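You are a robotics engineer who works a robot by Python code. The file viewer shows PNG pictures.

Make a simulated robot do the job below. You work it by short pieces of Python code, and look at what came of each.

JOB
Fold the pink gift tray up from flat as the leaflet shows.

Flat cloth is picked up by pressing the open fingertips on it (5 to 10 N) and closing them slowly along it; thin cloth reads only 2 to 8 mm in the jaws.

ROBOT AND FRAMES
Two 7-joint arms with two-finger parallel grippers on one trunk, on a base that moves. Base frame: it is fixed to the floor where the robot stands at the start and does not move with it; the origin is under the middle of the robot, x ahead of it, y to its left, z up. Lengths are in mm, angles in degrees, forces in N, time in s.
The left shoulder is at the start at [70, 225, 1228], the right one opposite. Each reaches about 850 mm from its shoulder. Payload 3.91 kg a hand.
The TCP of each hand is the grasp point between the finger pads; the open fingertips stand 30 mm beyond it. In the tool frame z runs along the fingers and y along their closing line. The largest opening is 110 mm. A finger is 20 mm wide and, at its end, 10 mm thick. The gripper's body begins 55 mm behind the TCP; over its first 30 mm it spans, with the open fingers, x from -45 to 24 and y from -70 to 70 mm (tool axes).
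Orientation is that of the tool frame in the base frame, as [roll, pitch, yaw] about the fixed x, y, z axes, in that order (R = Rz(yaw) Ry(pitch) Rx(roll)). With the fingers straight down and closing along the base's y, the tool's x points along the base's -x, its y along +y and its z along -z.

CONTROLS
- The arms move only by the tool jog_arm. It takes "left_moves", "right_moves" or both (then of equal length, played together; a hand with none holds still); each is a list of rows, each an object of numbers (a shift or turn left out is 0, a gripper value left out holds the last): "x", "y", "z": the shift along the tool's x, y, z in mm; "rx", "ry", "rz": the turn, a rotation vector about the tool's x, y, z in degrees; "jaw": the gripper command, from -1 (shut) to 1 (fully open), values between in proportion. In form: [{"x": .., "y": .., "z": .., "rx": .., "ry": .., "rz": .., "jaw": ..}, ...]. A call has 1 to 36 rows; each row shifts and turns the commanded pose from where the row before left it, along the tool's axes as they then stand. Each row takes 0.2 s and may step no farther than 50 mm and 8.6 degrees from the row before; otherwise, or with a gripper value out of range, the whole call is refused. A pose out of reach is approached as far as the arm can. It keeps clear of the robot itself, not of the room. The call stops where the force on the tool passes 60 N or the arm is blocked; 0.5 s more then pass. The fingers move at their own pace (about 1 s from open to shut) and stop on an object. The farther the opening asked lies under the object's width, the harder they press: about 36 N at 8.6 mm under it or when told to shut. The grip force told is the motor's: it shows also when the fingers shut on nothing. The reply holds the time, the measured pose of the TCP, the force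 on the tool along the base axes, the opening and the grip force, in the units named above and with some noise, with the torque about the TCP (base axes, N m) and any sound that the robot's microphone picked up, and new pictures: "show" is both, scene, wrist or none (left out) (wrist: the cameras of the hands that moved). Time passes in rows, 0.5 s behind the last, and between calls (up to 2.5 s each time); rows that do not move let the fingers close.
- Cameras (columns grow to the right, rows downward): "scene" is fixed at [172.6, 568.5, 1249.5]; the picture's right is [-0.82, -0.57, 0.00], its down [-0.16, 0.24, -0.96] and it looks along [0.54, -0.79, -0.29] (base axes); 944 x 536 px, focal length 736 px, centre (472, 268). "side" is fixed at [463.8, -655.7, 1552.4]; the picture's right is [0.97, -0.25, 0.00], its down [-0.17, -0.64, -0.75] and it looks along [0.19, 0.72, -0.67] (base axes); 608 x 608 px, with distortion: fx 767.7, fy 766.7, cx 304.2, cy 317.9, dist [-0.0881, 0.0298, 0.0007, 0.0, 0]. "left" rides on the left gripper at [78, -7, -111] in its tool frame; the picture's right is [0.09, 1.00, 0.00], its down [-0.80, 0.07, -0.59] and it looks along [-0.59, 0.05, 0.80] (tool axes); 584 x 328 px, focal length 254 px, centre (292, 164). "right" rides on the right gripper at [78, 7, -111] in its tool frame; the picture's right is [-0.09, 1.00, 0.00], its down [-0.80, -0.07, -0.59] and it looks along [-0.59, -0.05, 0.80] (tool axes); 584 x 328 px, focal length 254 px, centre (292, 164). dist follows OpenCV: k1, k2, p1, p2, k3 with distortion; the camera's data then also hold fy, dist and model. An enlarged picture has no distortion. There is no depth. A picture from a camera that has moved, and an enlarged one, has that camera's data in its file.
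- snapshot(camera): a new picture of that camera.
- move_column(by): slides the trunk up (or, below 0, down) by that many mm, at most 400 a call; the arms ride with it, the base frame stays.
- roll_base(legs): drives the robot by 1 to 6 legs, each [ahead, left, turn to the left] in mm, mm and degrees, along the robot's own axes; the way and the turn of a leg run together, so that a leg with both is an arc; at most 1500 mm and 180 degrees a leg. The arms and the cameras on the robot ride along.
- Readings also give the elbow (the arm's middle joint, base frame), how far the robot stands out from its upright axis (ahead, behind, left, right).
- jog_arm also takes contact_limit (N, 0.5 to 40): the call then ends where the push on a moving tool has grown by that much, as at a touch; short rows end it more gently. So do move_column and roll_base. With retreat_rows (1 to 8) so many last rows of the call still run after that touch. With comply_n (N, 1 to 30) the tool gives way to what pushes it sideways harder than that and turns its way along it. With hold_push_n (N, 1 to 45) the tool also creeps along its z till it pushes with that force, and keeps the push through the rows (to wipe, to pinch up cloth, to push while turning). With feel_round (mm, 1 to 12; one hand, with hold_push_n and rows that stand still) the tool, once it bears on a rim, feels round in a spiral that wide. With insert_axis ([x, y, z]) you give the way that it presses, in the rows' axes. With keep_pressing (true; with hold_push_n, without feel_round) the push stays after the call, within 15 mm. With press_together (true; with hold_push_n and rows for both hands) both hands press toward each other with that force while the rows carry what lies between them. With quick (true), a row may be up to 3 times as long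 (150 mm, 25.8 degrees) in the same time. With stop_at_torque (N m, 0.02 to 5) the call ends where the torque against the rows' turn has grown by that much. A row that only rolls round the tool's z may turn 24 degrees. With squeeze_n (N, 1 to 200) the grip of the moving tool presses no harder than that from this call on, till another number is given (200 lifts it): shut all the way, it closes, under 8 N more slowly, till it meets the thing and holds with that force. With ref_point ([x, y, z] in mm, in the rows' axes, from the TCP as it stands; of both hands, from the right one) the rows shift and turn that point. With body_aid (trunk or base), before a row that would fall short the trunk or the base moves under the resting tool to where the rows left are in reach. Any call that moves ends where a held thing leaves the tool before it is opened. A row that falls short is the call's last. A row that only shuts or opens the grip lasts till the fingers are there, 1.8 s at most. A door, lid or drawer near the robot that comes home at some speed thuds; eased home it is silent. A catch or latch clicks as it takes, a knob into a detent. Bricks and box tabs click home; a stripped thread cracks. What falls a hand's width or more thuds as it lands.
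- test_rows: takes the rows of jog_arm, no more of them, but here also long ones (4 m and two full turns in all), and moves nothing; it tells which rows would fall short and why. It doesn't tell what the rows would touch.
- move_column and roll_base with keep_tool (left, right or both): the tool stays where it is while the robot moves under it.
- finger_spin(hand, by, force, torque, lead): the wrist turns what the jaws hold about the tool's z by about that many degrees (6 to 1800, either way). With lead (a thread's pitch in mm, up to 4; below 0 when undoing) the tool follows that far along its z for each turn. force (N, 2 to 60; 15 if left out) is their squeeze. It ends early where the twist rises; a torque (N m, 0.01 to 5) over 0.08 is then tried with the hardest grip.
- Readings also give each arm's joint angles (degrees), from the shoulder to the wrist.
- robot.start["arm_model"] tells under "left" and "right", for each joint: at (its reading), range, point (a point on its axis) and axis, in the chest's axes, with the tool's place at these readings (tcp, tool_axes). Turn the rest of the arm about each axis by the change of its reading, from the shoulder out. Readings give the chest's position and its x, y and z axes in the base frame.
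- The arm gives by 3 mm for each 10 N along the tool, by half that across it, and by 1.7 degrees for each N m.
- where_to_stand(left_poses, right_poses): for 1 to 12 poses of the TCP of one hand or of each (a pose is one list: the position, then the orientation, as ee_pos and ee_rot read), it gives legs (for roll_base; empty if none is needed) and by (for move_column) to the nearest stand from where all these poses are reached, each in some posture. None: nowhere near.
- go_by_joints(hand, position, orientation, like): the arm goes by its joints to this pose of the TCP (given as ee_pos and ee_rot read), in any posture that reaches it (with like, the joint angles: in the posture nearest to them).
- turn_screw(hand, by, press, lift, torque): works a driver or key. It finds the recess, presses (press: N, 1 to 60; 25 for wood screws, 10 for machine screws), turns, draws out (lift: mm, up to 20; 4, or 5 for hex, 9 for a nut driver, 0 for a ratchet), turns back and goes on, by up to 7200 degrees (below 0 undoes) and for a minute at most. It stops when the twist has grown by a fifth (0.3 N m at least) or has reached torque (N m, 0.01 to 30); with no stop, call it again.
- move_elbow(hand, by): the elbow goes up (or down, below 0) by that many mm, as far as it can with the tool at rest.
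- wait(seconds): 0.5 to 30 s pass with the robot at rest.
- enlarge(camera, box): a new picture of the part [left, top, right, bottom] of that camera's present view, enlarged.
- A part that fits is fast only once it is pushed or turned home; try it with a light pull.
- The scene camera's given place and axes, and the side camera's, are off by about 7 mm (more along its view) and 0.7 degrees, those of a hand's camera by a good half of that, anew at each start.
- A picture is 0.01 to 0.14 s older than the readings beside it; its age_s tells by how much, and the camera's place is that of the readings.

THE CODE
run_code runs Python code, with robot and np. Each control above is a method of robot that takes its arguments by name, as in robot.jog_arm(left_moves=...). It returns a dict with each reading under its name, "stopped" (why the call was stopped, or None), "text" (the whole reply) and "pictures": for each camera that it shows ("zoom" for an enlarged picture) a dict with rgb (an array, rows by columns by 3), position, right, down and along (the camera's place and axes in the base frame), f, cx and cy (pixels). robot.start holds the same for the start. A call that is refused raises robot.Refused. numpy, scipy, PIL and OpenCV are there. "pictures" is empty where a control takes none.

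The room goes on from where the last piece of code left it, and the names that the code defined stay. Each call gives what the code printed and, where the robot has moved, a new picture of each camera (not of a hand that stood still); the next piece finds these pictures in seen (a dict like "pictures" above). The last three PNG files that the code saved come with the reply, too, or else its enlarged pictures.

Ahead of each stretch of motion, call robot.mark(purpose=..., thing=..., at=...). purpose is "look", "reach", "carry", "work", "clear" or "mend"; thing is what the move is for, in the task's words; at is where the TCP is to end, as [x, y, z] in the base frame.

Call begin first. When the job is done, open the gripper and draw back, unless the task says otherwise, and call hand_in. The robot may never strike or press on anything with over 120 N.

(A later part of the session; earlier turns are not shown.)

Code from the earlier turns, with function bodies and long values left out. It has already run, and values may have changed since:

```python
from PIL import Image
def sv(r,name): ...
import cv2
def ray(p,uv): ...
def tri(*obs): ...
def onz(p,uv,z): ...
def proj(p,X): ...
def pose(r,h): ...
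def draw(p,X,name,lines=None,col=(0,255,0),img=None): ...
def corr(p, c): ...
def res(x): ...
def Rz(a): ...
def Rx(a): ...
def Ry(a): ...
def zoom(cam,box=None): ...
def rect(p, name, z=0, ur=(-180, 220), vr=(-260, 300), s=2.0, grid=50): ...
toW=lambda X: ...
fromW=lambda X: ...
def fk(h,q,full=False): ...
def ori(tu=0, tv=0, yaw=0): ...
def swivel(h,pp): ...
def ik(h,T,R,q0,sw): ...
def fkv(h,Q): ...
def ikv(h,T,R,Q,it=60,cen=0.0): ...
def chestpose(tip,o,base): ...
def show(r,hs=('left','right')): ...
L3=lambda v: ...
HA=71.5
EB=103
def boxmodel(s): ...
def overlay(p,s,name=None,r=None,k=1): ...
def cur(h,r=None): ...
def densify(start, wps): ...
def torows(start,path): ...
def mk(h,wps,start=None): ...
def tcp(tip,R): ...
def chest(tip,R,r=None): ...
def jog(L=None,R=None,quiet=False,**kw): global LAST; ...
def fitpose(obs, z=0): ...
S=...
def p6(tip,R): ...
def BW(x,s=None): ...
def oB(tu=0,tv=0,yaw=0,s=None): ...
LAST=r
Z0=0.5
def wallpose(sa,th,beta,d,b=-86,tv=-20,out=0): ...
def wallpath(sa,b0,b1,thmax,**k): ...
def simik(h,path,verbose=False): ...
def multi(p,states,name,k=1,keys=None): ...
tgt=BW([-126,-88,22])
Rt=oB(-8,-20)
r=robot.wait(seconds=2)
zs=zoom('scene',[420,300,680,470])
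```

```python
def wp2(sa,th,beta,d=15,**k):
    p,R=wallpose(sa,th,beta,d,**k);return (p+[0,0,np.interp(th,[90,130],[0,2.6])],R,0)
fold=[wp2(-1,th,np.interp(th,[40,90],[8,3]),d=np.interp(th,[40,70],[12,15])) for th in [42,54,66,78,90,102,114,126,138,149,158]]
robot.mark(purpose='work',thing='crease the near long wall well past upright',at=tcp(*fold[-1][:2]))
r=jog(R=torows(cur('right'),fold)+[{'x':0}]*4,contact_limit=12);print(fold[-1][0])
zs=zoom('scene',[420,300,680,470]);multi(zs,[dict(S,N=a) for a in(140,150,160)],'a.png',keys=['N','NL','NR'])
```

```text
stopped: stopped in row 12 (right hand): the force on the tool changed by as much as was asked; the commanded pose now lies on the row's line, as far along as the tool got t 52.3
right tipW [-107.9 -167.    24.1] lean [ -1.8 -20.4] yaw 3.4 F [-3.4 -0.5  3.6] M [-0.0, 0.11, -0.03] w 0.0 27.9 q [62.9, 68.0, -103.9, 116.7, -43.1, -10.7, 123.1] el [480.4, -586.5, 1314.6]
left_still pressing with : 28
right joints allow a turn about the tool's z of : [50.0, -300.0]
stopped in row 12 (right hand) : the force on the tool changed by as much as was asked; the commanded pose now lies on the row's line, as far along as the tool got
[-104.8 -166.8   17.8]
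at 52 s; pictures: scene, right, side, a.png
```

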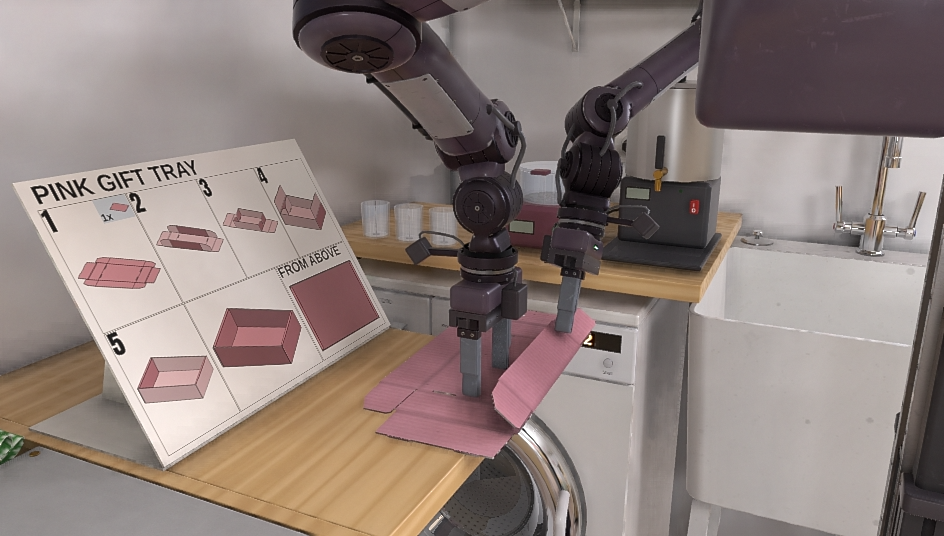

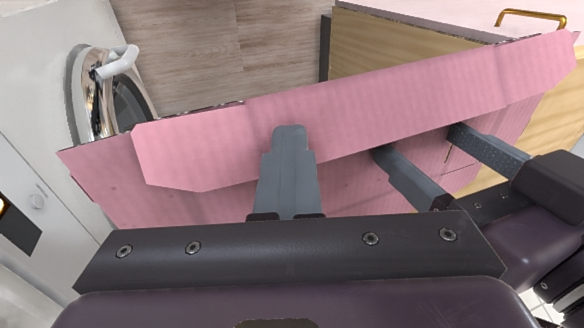

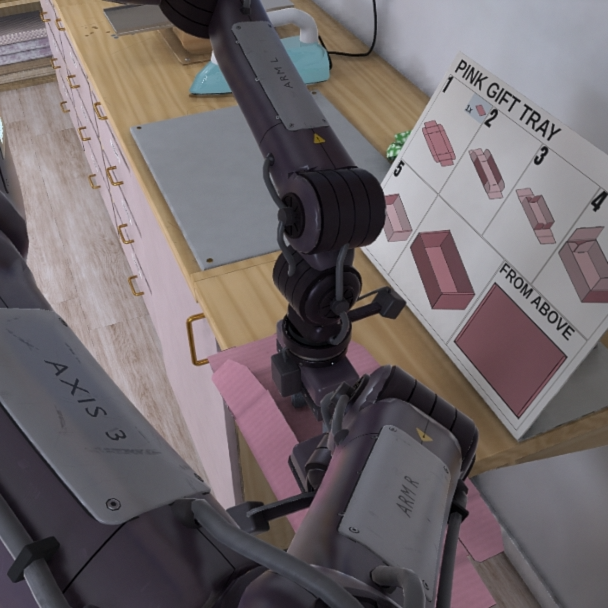

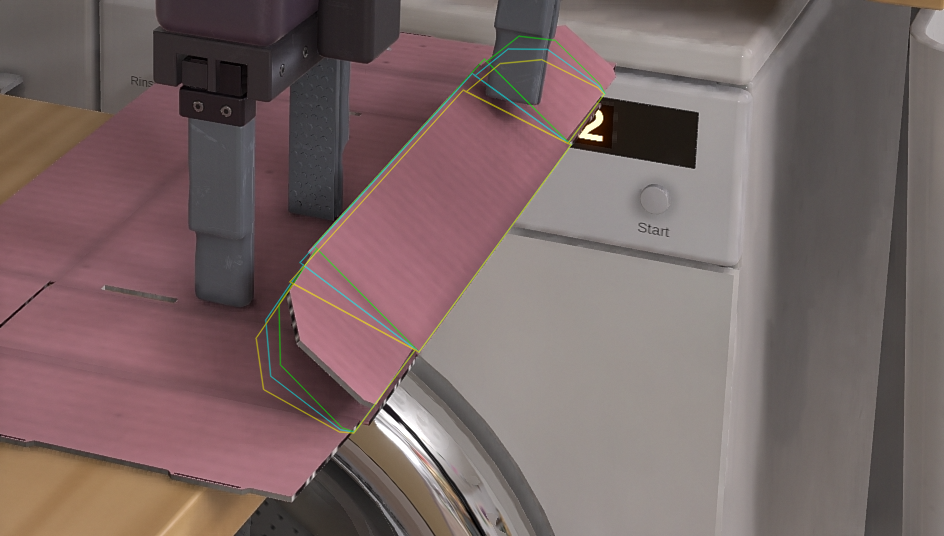

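```python
back=[wp2(-1,th,3) for th in [132,116,100]]+[(BW([-88,-87,42]),oB(-3,-20),0),(BW([-100,-88,46]),oB(-3,-20),0),(BW([-104,-89,58]),oB(-3,-20),0)]
robot.mark(purpose='clear',thing='near long wall of the tray',at=tcp(*back[-1][:2]))
r=jog(R=torows(cur('right'),back))
zs=zoom('scene',[420,300,680,470]);multi(zs,[dict(S,N=a) for a in(90,80,70)],'a.png',keys=['N','NL','NR'])
```

```text
stopped: None t 53.8
right tipW [-161.3 -174.5   58.7] lean [ -2.3 -19.9] yaw 3.4 F [-1.2 -0.2  0.2] M [-0.0, -0.01, 0.02] w 0.0 28.0 q [62.0, 78.5, -103.5, 129.7, -44.2, -15.2, 123.2] el [438.0, -612.6, 1338.2]
left_still pressing with : 28
right joints allow a turn about the tool's z of : [50.0, -290.0]
at 54 s; pictures: scene, right, side, a.png
```

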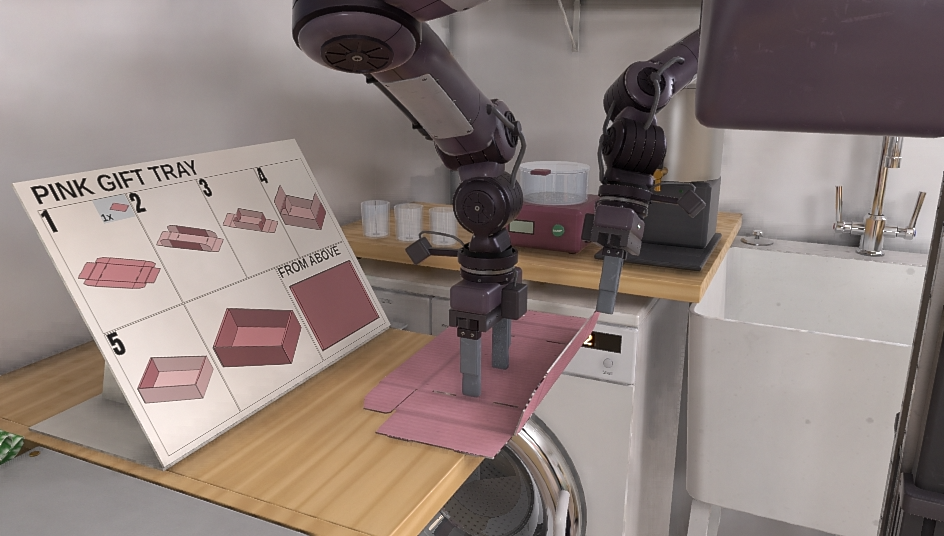

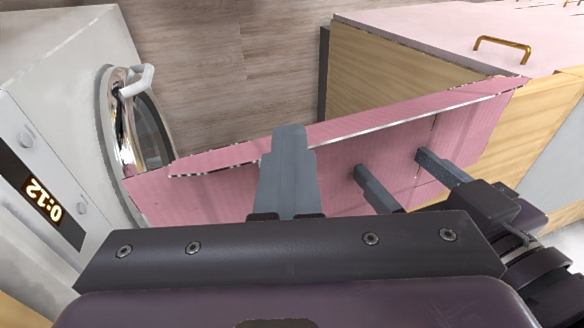

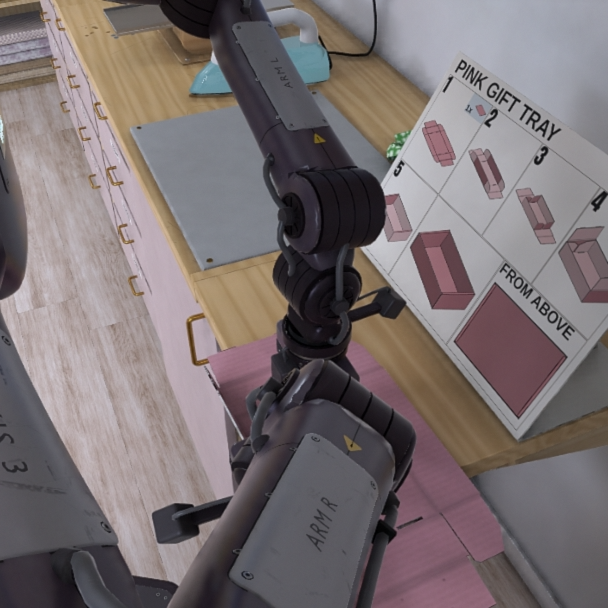

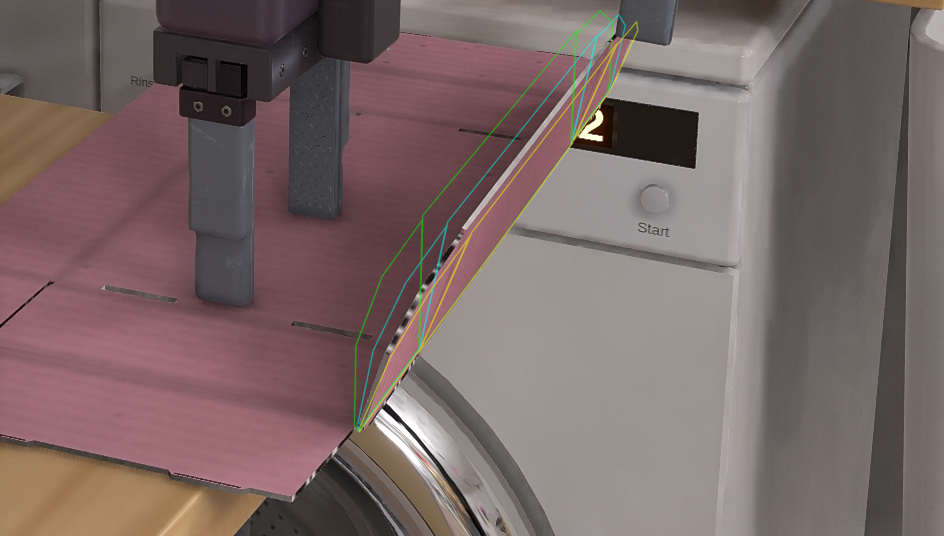

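```python
S['N']=74
st=cur('right')
ths=[-6,4,14,24,35,46,58,70,82,94,106,118,130,140,148]
fold=[wp2(1,th,np.interp(th,[30,90],[26,3]),d=np.interp(th,[0,40],[24,15]),b=np.interp(th,[0,60],[-83,-86])) for th in ths]
p0,R0,_=fold[0]
app=densify(st,[(BW([-90,-92,68]),oB(-1,-20),0,20),(BW([-55,-95,68]),oB(3,-20),0,30),(BW([90,-95,45]),oB(16,-20),0,34),(BW([134,-90,20]),oB(20,-20),0,25),(BW([142,-85,-8]),oB(23,-20),0,15),(BW([134,-83,-26]),R0,0,12),(p0,R0,0,12)])
print(len(app),len(fold),simik('right',app+fold));print(robot.test_rows(right_moves=torows(st,app+fold))['text'])
```

```text
17 15 max err 33.7 min margin 0
right hand would fall short: row 15 (row 15: joint 3 at its end (1 is at the shoulder); short by 9.0 mm and 1.0 degrees; another posture of the arm reaches the last pose; with body_aid the robot looks for a place from which the rows are in reach)
at 54 s; pictures: scene, side
```

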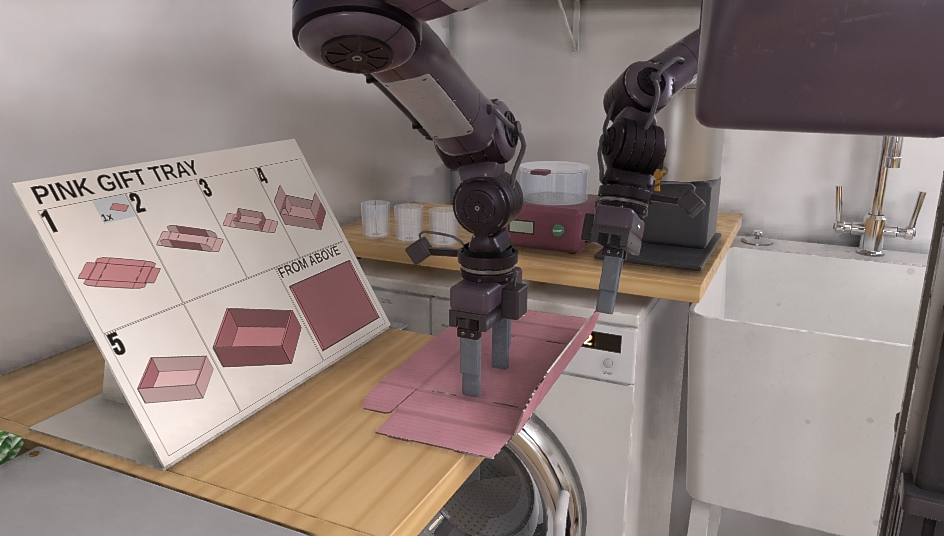

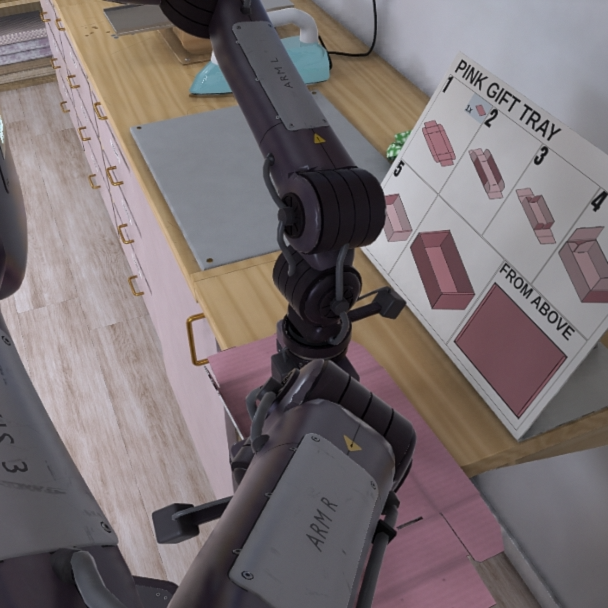

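```python
def farplan(b0,tv0,d0=21):
    fold=[wp2(1,th,np.interp(th,[0,20,45,95],[b0,b0+2,b0,3]),d=np.interp(th,[0,40],[d0,14]),b=np.interp(th,[0,60],[-85,-86]),tv=np.interp(th,[10,80],[tv0,-20])) for th in [-4]+ths[1:]]
    p0,R0,_=fold[0]
    app=densify(st,[(BW([-90,-92,68]),oB(-1,-20),0,20),(BW([-55,-95,68]),oB(2,-20),0,30),(BW([90,-95,45]),oB(10,-18),0,34),(BW([133,-90,20]),oB(13,tv0-3),0,25),(BW([141,-86,-5]),oB(b0-5,tv0),0,15),(BW([135,-85,-21]),oB(b0-3,tv0),0,12),(p0,R0,0,12)])
    return app,fold
for b0 in(18,20,22):
    for tv0 in(-6,-12,-20,-28):
        app,fold=farplan(b0,tv0);print(b0,tv0,simik('right',app+fold))
app,fold=farplan(19,-14);simik('right',app+fold,True)
print(robot.test_rows(right_moves=torows(st,app+fold))['text'])
```

```text
18 -6 max err 0.0 min margin 16
18 -12 max err 0.0 min margin 17
18 -20 max err 0.0 min margin 17
18 -28 max err 0.0 min margin 17
20 -6 max err 0.0 min margin 15
20 -12 max err 0.0 min margin 17
20 -20 max err 0.0 min margin 17
20 -28 max err 0.0 min margin 17
22 -6 max err 0.0 min margin 6
22 -12 max err 0.0 min margin 9
22 -20 max err 0.0 min margin 12
22 -28 max err 0.0 min margin 14
[  64.   76. -101.  127.  -49.  -11.  127.] [0.] [16.9]
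[  66.   73. -100.  123.  -52.   -8.  128.] [0.] [20.6]
[ 67.  70. -99. 119. -55.  -5. 129.] [0.] [24.6]
[ 69.  64. -98. 112. -57.  -1. 130.] [0.] [26.6]
[ 70.  59. -98. 105. -60.   2. 129.] [0.] [24.3]
[ 72.  53. -99.  97. -62.   6. 128.] [0.] [22.4]
[  74.   47. -100.   88.  -63.   10.  127.] [0.] [20.8]
[  75.   41. -103.   78.  -65.   14.  125.] [0.] [19.4]
[  76.   34. -106.   67.  -65.   19.  122.] [0.] [19.1]
[  76.   26. -110.   55.  -65.   24.  119.] [0.] [18.7]
[  75.   22. -112.   50.  -65.   26.  119.] [0.] [19.4]
[  75.   18. -116.   45.  -64.   28.  119.] [0.] [20.]
[  74.   16. -118.   42.  -64.   31.  119.] [0.] [20.5]
[  73.   14. -120.   39.  -63.   33.  119.] [0.] [21.]
[  72.   10. -125.   33.  -64.   40.  118.] [0.] [20.2]
[  72.   10. -125.   34.  -63.   40.  119.] [0.] [20.9]
[  73.   10. -126.   35.  -64.   40.  119.] [0.] [20.4]
[  75.   11. -126.   37.  -65.   42.  120.] [0.] [19.5]
[  76.   13. -125.   40.  -65.   41.  120.] [0.] [19.]
[  78.   18. -122.   47.  -65.   37.  122.] [0.] [19.3]
[  79.   22. -119.   54.  -64.   34.  124.] [0.] [20.3]
[  80.   30. -116.   65.  -61.   27.  126.] [0.] [23.5]
[  80.   36. -113.   74.  -57.   21.  128.] [0.] [26.8]
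[  80.   42. -112.   82.  -54.   16.  129.] [0.] [30.1]
[  79.   46. -111.   88.  -51.   11.  129.] [0.] [33.]
[  79.   47. -111.   90.  -51.   10.  129.] [0.] [33.3]
[  78.   48. -111.   92.  -51.    9.  129.] [0.] [33.5]
[  77.   49. -110.   93.  -50.    8.  129.] [0.] [33.8]
[  76.   49. -110.   93.  -50.    7.  129.] [0.] [34.2]
[  76.   50. -110.   93.  -50.    7.  128.] [0.] [34.5]
every row is in reach
at 54 s; pictures: scene, side
```

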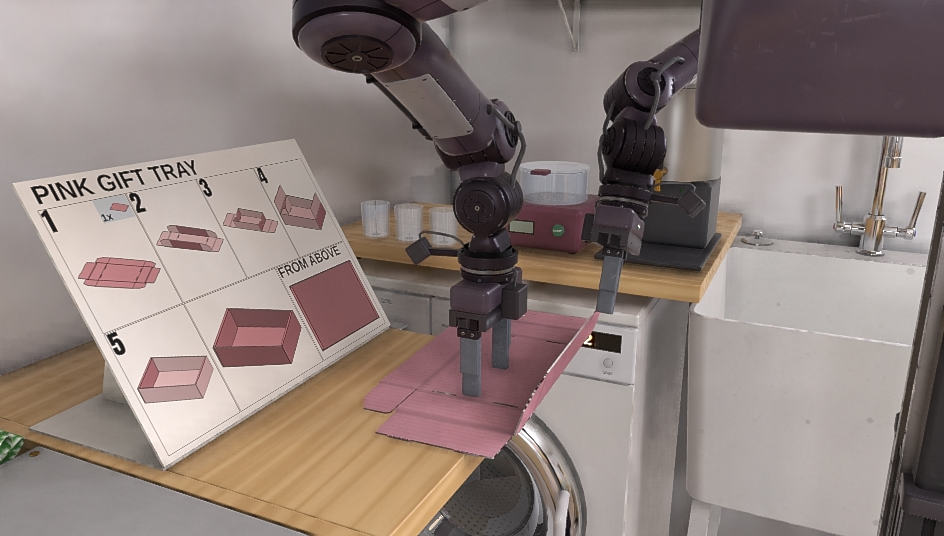

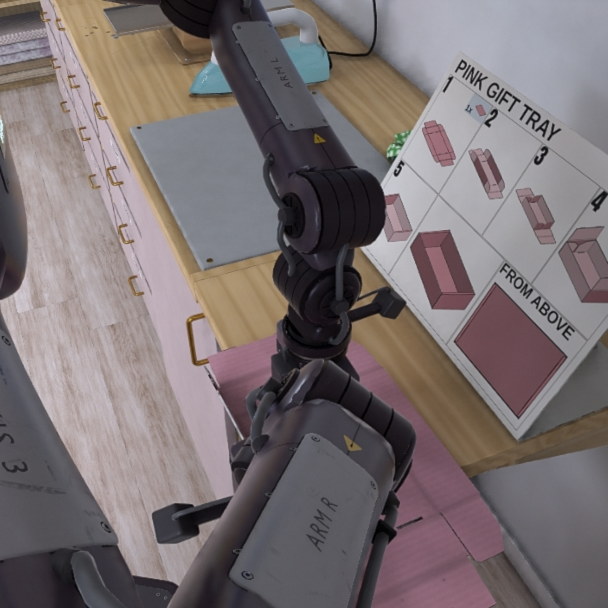

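```python
app,fold=farplan(20,-20,d0=23)
robot.mark(purpose='reach',thing='far long wall of the tray',at=tcp(*fold[0][:2]))
r=jog(R=torows(st,app[:-1]));print(app[-2][0])
overlay(zoom('right'),S,'a.png',LAST,2)
overlay(zoom('scene',[340,260,560,400]),S,'b.png',LAST);
```

```text
stopped: None t 57.8
right tipW [  72.9 -155.8  -26.7] lean [ 19.1 -19.3] yaw -4.0 F [-0.3 -0.3  0.1] M [0.02, -0.02, 0.03] w 0.0 28.5 q [68.6, 12.9, -112.7, 30.4, -68.7, 35.3, 109.7] el [611.2, -347.5, 1262.9]
left_still pressing with : 28
right joints allow a turn about the tool's z of : [70.0, -320.0]
[  72.6 -158.8  -25.3]
at 58 s; pictures: scene, right, side, a.png, b.png
```

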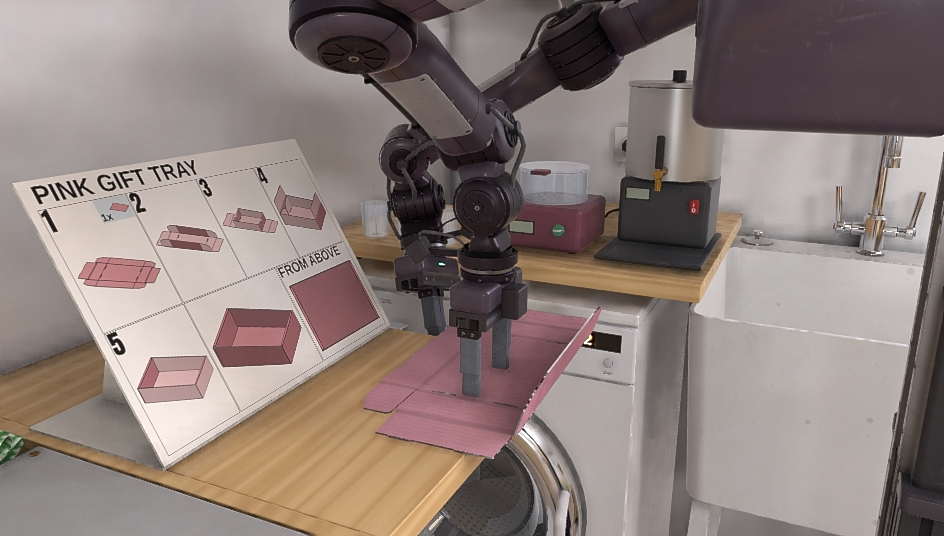

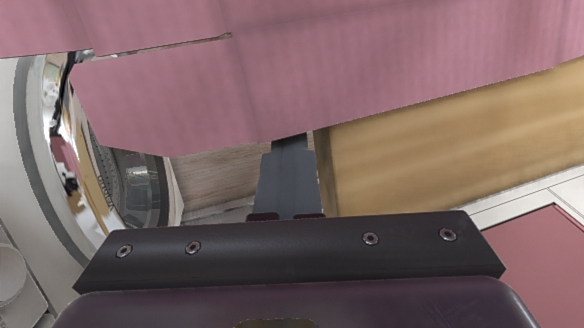

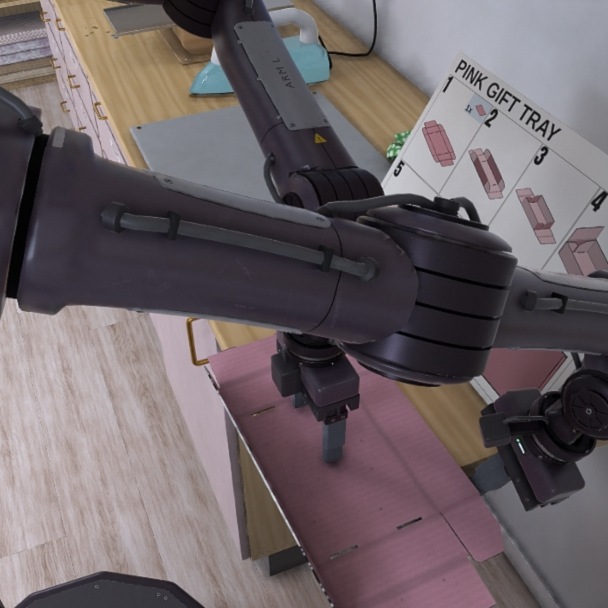

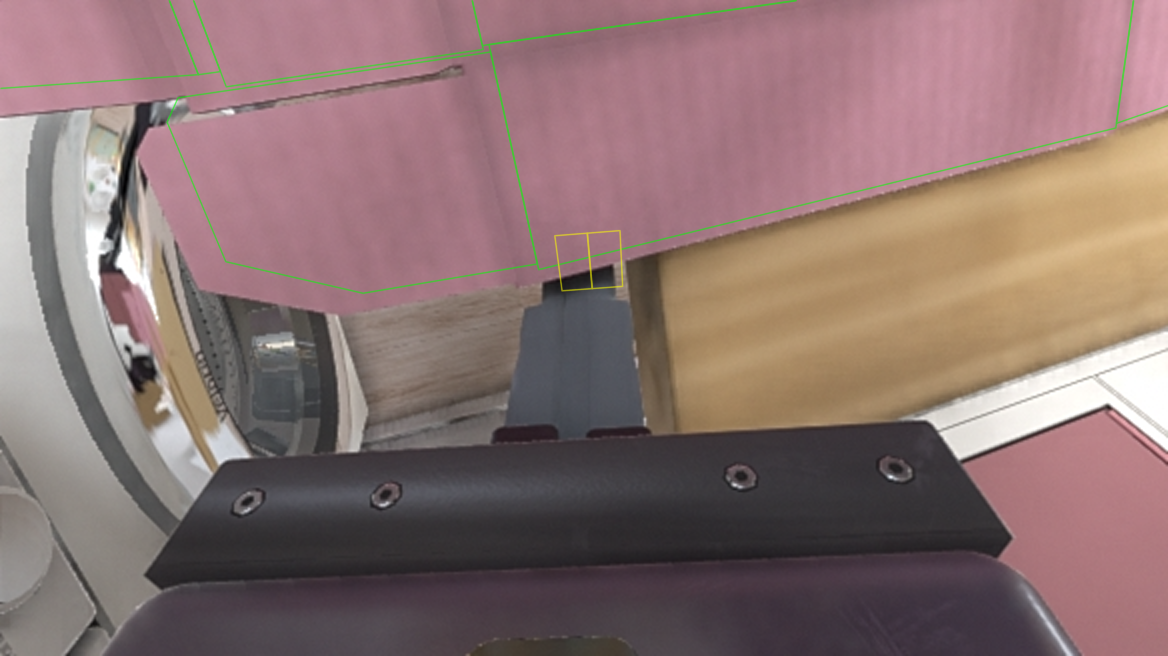

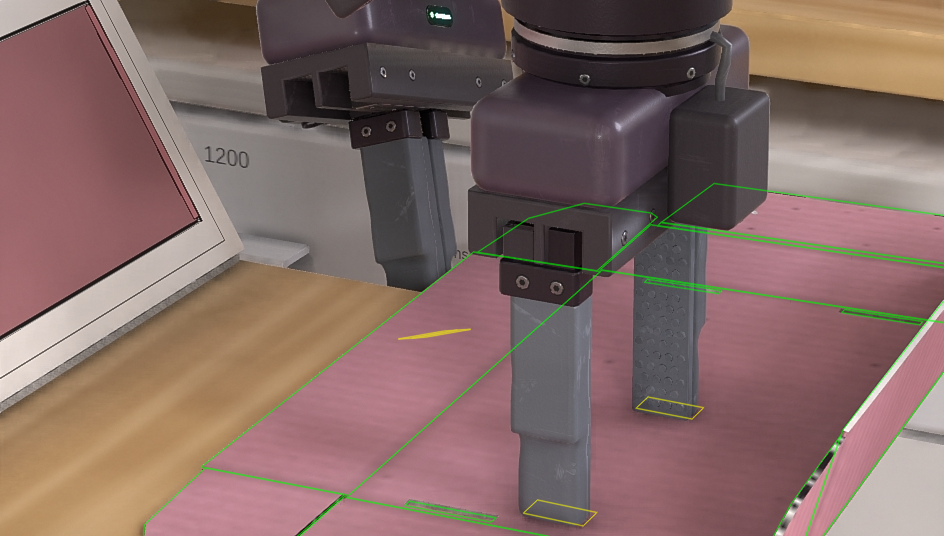

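```python
zr2=zoom('right');R_R2=LAST
robot.mark(purpose='work',thing='fold the far long wall up and crease it',at=tcp(*fold[-1][:2]))
r=jog(R=torows(cur('right'),fold),contact_limit=12);print(fold[-1][0]);show(r,['left'])
zs=zoom('scene',[340,290,640,470]);multi(zs,[dict(S,F=a) for a in(130,140,150)],'a.png',keys=['F','FL','FR'])
```

```text
stopped: None t 63.9
right tipW [  -6.7 -163.7   27.8] lean [  3.9 -20.1] yaw 1.1 F [1.8 0.6 4.4] M [-0.01, -0.02, 0.02] w 0.0 28.3 q [69.9, 51.9, -101.2, 94.4, -54.2, 3.9, 126.1] el [548.3, -532.8, 1307.2]
left_still pressing with : 28
right joints allow a turn about the tool's z of : [50.0, -310.0]
[  -7.1 -162.9   24. ]
stopped: None t 63.9
left tipW [-57.9 -33.2  -0.3] lean [-0.1  0.1] yaw 179.8 F [ 0.5  1.7 29.8] M [0.07, -0.01, -0.06] w 75.8 0.1 q [75.1, 0.4, -114.2, 82.5, -64.1, -11.9, -5.7] el [569.2, 132.3, 1292.8]
left_still pressing with : 28
right joints allow a turn about the tool's z of : [50.0, -310.0]
at 64 s; pictures: scene, right, side, a.png
```

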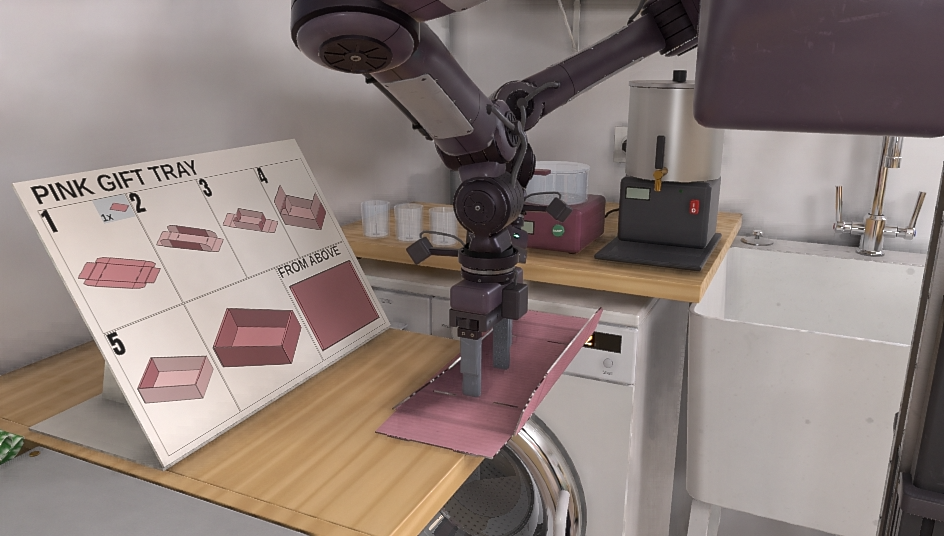

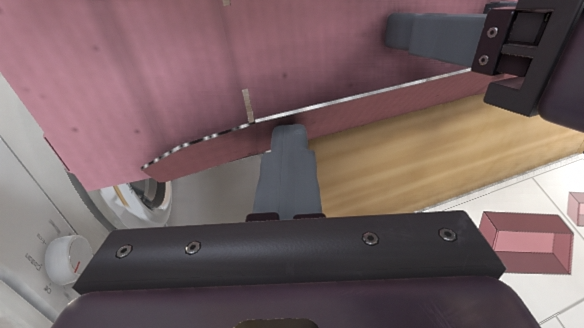

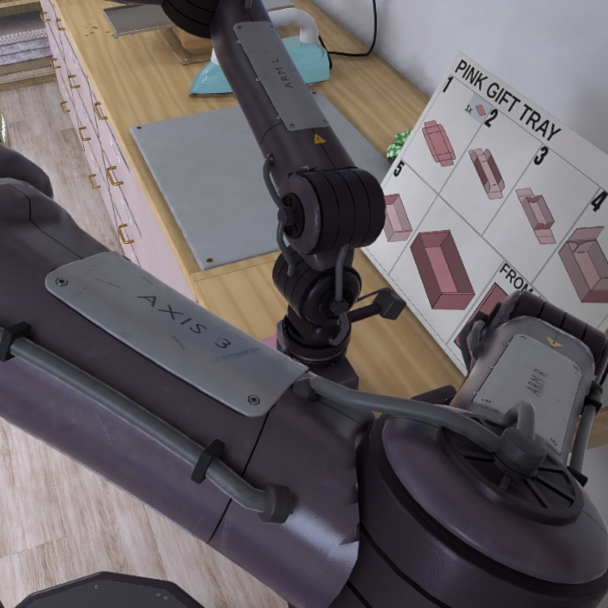

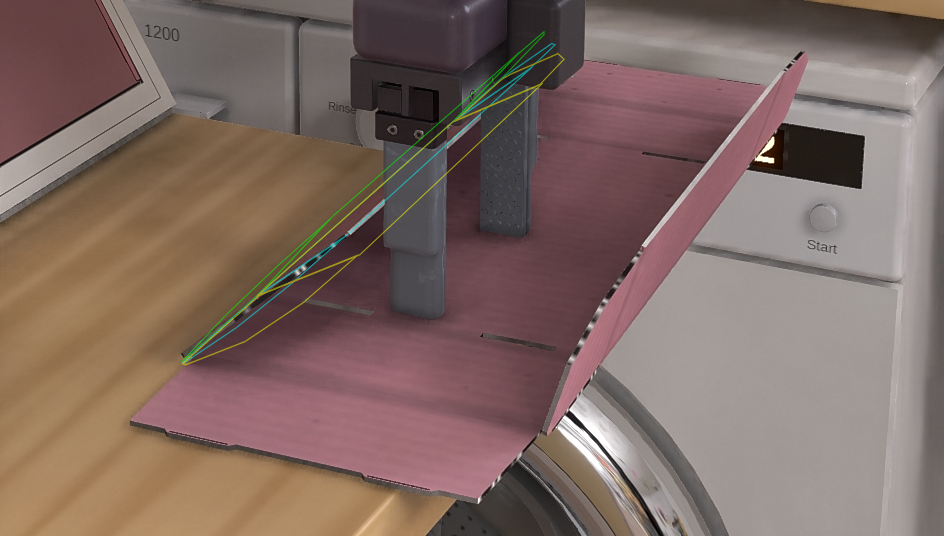

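```python
p,R=cur('right')
r=jog(R=mk('right',[(p+[-3.5,0,-7.5],R,0,3)]),contact_limit=7)
zs=zoom('scene',[340,290,640,470]);multi(zs,[dict(S,F=a) for a in(130,140,150)],'a.png',keys=['F','FL','FR'])
back=[wp2(1,th,3) for th in [132,116,100]]+[(BW([90,-90,40]),oB(2,-18),0),(BW([102,-100,39]),oB(1,-15),0),(BW([106,-120,32]),oB(0,-12),0),(BW([105,-142,26]),oB(0,-10),0)]
robot.mark(purpose='reach',thing='far right ear of the tray',at=tcp(*back[-1][:2]))
r=jog(R=torows(cur('right'),back));print(back[-1][0])
S['F']=74
zs=zoom('scene',[340,290,640,470]);overlay(zs,S,'b.png',LAST)
zr3=zoom('right');R_R3=LAST;overlay(zr3,S,'c.png',LAST,2);
```

```text
stopped: stopped in row 3 (right hand): the force on the tool changed by as much as was asked; the commanded pose now lies on the row's line, as far along as the tool got t 65.7
right tipW [  -8.9 -163.2   24.9] lean [  4.  -20.1] yaw 1.0 F [1.3 0.7 3.4] M [0.03, 0.01, 0.02] w 0.0 28.3 q [69.5, 51.9, -101.0, 94.4, -54.2, 3.7, 125.9] el [545.4, -532.5, 1305.2]
left_still pressing with : 28
right joints allow a turn about the tool's z of : [50.0, -310.0]
stopped in row 3 (right hand) : the force on the tool changed by as much as was asked; the commanded pose now lies on the row's line, as far along as the tool got
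stopped: None t 67.5
right tipW [  49.4 -217.9   25.2] lean [  0.4 -10.3] yaw 2.5 F [-0.9 -0.3  0.4] M [-0.02, 0.01, 0.01] w 0.0 28.2 q [74.6, 47.3, -103.7, 84.5, -58.4, 0.4, 122.0] el [569.4, -513.1, 1314.3]
left_still pressing with : 28
right joints allow a turn about the tool's z of : [60.0, -310.0]
[  50.  -216.7   26. ]
at 67 s; pictures: scene, right, side, a.png, b.png, c.png
```

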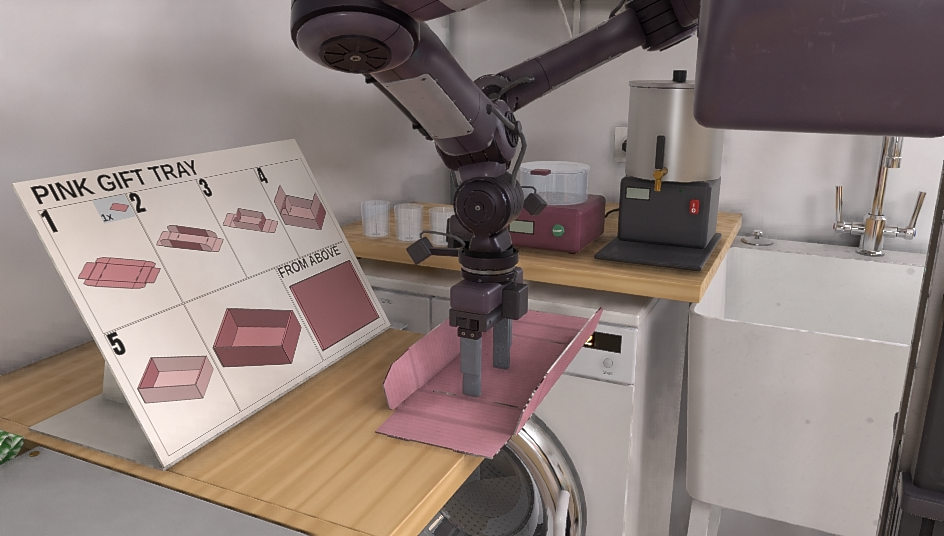

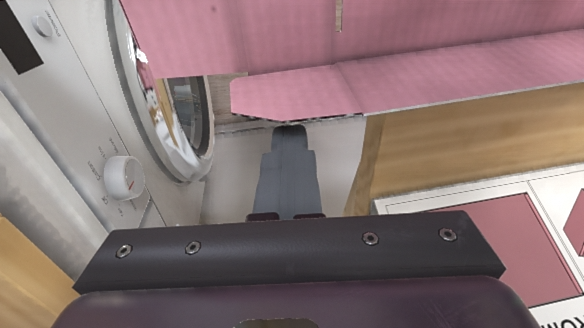

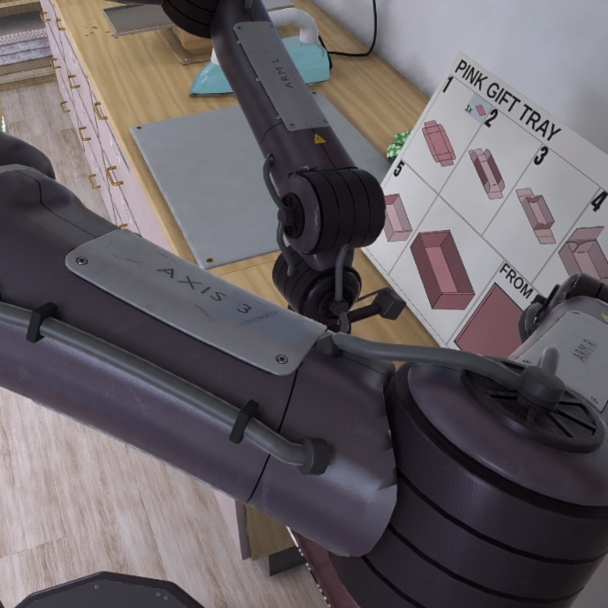

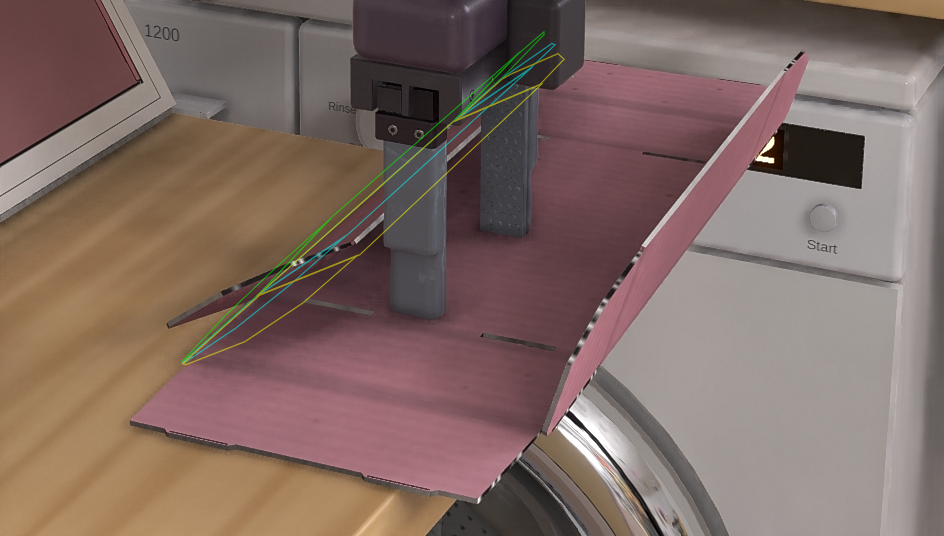

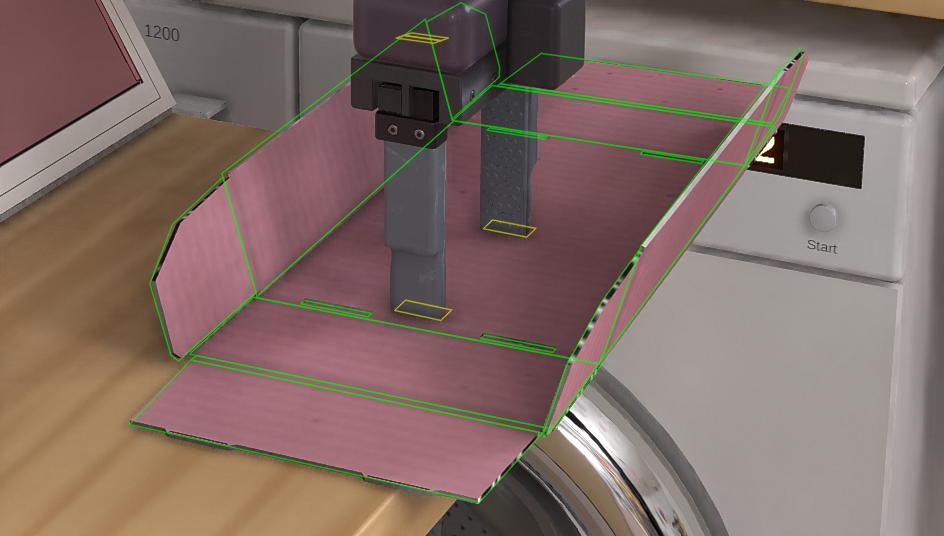

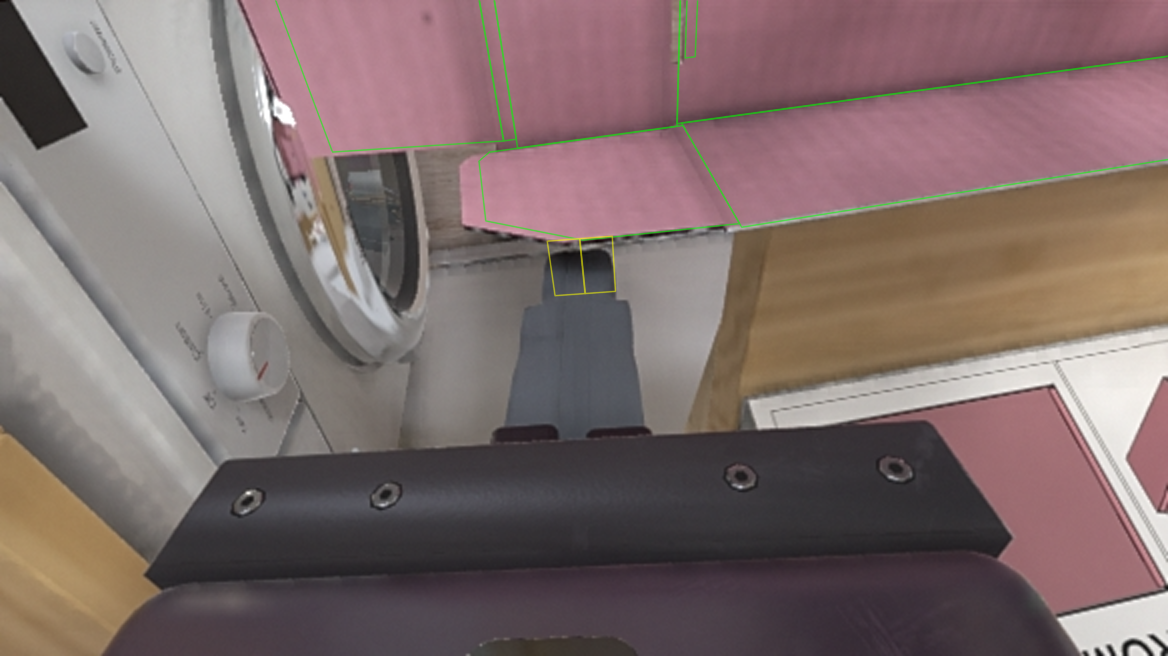

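```python
from matplotlib.path import Path as MPath
```

```text
Traceback (most recent call last):
  File "code34", line 1, in <module>
    from matplotlib.path import Path as MPath
ModuleNotFoundError: No module named 'matplotlib'
at 67 s; pictures: none, as the robot has not moved
```

```python
from scipy.spatial import cKDTree
def boxpts(x,y,z,st=5):
    g=[np.linspace(a,b,max(2,int(np.ceil(abs(b-a)/st))+1)) for a,b in(x,y,z)]
    G=np.array(np.meshgrid(*g,indexing='ij'));m=np.zeros(G.shape[1:],bool);m[[0,-1]]=1;m[:,[0,-1]]=1;m[:,:,[0,-1]]=1
    return G[:,m].T
def fingerpts(w,st=2.5,sides=(-1,1)):
    o=[]
    for s in sides:
        o+=[boxpts((-10,10),(s*w/2,s*(w/2+10)),(-30,0),st),boxpts((-11,11),(s*w/2,s*(w/2+15)),(-72,-30),st),boxpts((-14,14),(s*w/2,s*(w/2+20)),(-92,-72),5)]
    return np.vstack(o)   # relative to the tip centre, tool axes
BODY=np.vstack([boxpts((-24,24),(-70,70),(-115,-88)),boxpts((-28,28),(-66,66),(-145,-115)),boxpts((-50,-24),(-28,28),(-145,-95)),boxpts((-42,42),(-42,42),(-270,-145),8),boxpts((30,98),(-22,22),(-160,-122),8)])
def handgap(pl,Rl,wl,pr,Rr,wr):
    A=np.vstack([BODY,fingerpts(wl,6)])@Rl.T+pl;B=np.vstack([BODY,fingerpts(wr,6)])@Rr.T+pr
    return cKDTree(A).query(B)[0].min()
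def inpoly(pl,xy):
    ins=np.ones(len(xy),bool);c=pl.mean(0)
    for a,b in zip(pl,np.roll(pl,-1,0)):
        n=np.array([b[1]-a[1],a[0]-b[0]]);n*=np.sign(n@(c-a));ins&=(xy-a)@n>=0
    return ins
EARP=np.array([(0,1.5),(63,1.5),(66.5,5.5),(66.5,34),(42,47.5),(0,50.5)])
def earpose(sa,sb,psi,thw,r,z,o):
    t=np.radians(thw);p=np.radians(psi)
    e=np.array([sa*np.cos(t),0,np.sin(t)]);nn=np.array([-sa*np.sin(t),0,np.cos(t)]);b=np.array([0,sb,0.])
    d=b*np.cos(p)+nn*np.sin(p);n=b*np.sin(p)-nn*np.cos(p)  # outward normal
    o0=np.array([sa*HA,sb*EB,Z0]);R=ori(*o);F=fingerpts(0)@R.T
    dh=d*[1,1,0];dh/=np.linalg.norm(dh);nh=n*[1,1,0];nh/=np.linalg.norm(nh)
    c=o0+e*(z/e[2])+r*dh+30*nh
    for _ in range(3):
        X=F+c-o0;m=inpoly(EARP,np.c_[X@d,X@e]);g=(X[m]@n).min()-1.5;c=c-nh*g/(nh@n)
    return BW(c),oB(*o),0
toB=lambda p:(np.array(p)-BW([0,0,0]))@Rz(S['yaw'])
def earpath(sa,sb,yaw=0,pmax=152,tvs=(10,30)):
    return [earpose(sa,sb,ps,np.interp(ps,[0,45,90,150],[73,78,73,67]),np.interp(ps,[0,90],[38,33]),np.interp(ps,[0,100,150],[25,27,21]),(0,sb*np.interp(ps,[10,120],tvs),yaw)) for ps in np.linspace(0,pmax,12)]
S['N']=73;S['F']=73
ear=earpath(1,-1)
pl,Rl=cur('left')
for p,R,w in ear: print(toB(p),'gap %.0f'%handgap(pl,Rl,76,p,R,0))
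print(simik('right',ear));print(robot.test_rows(right_moves=torows(cur('right'),ear))['text'])
```

```text
[  96.9 -141.    25.5] gap 79
[  87.2 -143.7   25.8] gap 77
[  76.2 -143.5   26.1] gap 76
[  65.  -140.1   26.3] gap 75
[  57.3 -135.3   26.6] gap 74
[  51.3 -128.    26.9] gap 71
[  47.5 -118.8   27.2] gap 67
[  46.  -110.7   27.4] gap 65
[  45.1 -103.9   26.2] gap 63
[ 45.6 -96.4  24.6] gap 58
[ 48.  -88.6  22.9] gap 51
[ 52.9 -80.9  21.5] gap 43
max err 0.0 min margin 26
every row is in reach
at 67 s; pictures: scene, side
```

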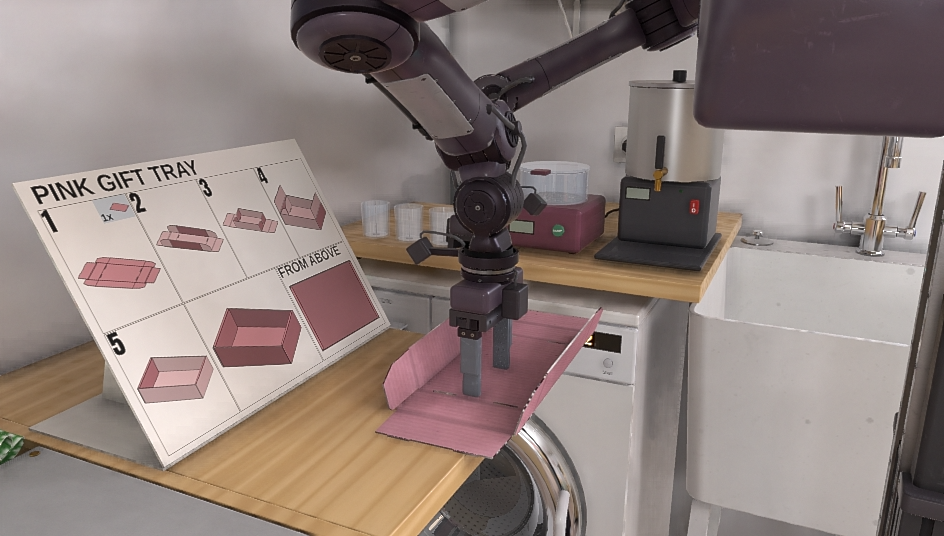

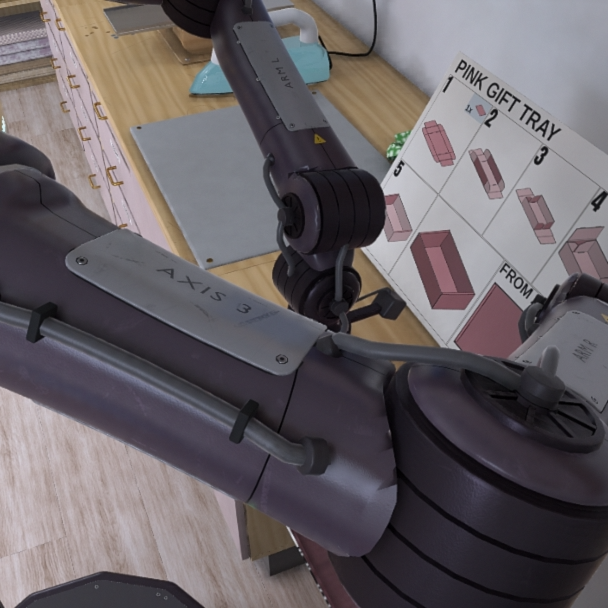

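```python
ear=earpath(1,-1,tvs=(10,24))
print(handgap(pl,Rl,76,*ear[-1]))
robot.mark(purpose='work',thing='turn the far right ear in',at=tcp(*ear[-1][:2]))
r=jog(R=torows(cur('right'),ear),contact_limit=8);print(ear[-1][0])
zs=zoom('scene',[340,290,640,470]);multi(zs,[dict(S,F=67,FR=152)],'a.png',keys=['F','FL','FR'])
multi(zoom('right'),[dict(S,F=67,FR=152)],'b.png',2,keys=['F','FL','FR','floor'])
multi(zoom('left'),[dict(S,F=67,FR=152)],'c.png',2,keys=['F','FL','FR','floor'])
```

```text
31.670006423593065
stopped: None t 72.9
right tipW [  -3.1 -155.9   19. ] lean [  0.8 -23.5] yaw 2.0 F [-0.1 -0.7  0.2] M [0.01, -0.01, 0.03] w 0.0 27.7 q [68.3, 53.2, -101.8, 94.8, -48.0, 4.1, 123.9] el [538.4, -537.5, 1301.9]
left_still pressing with : 28
right joints allow a turn about the tool's z of : [50.0, -310.0]
[  -5.  -158.    21.5]
at 73 s; pictures: scene, right, side, a.png, b.png, c.png
```

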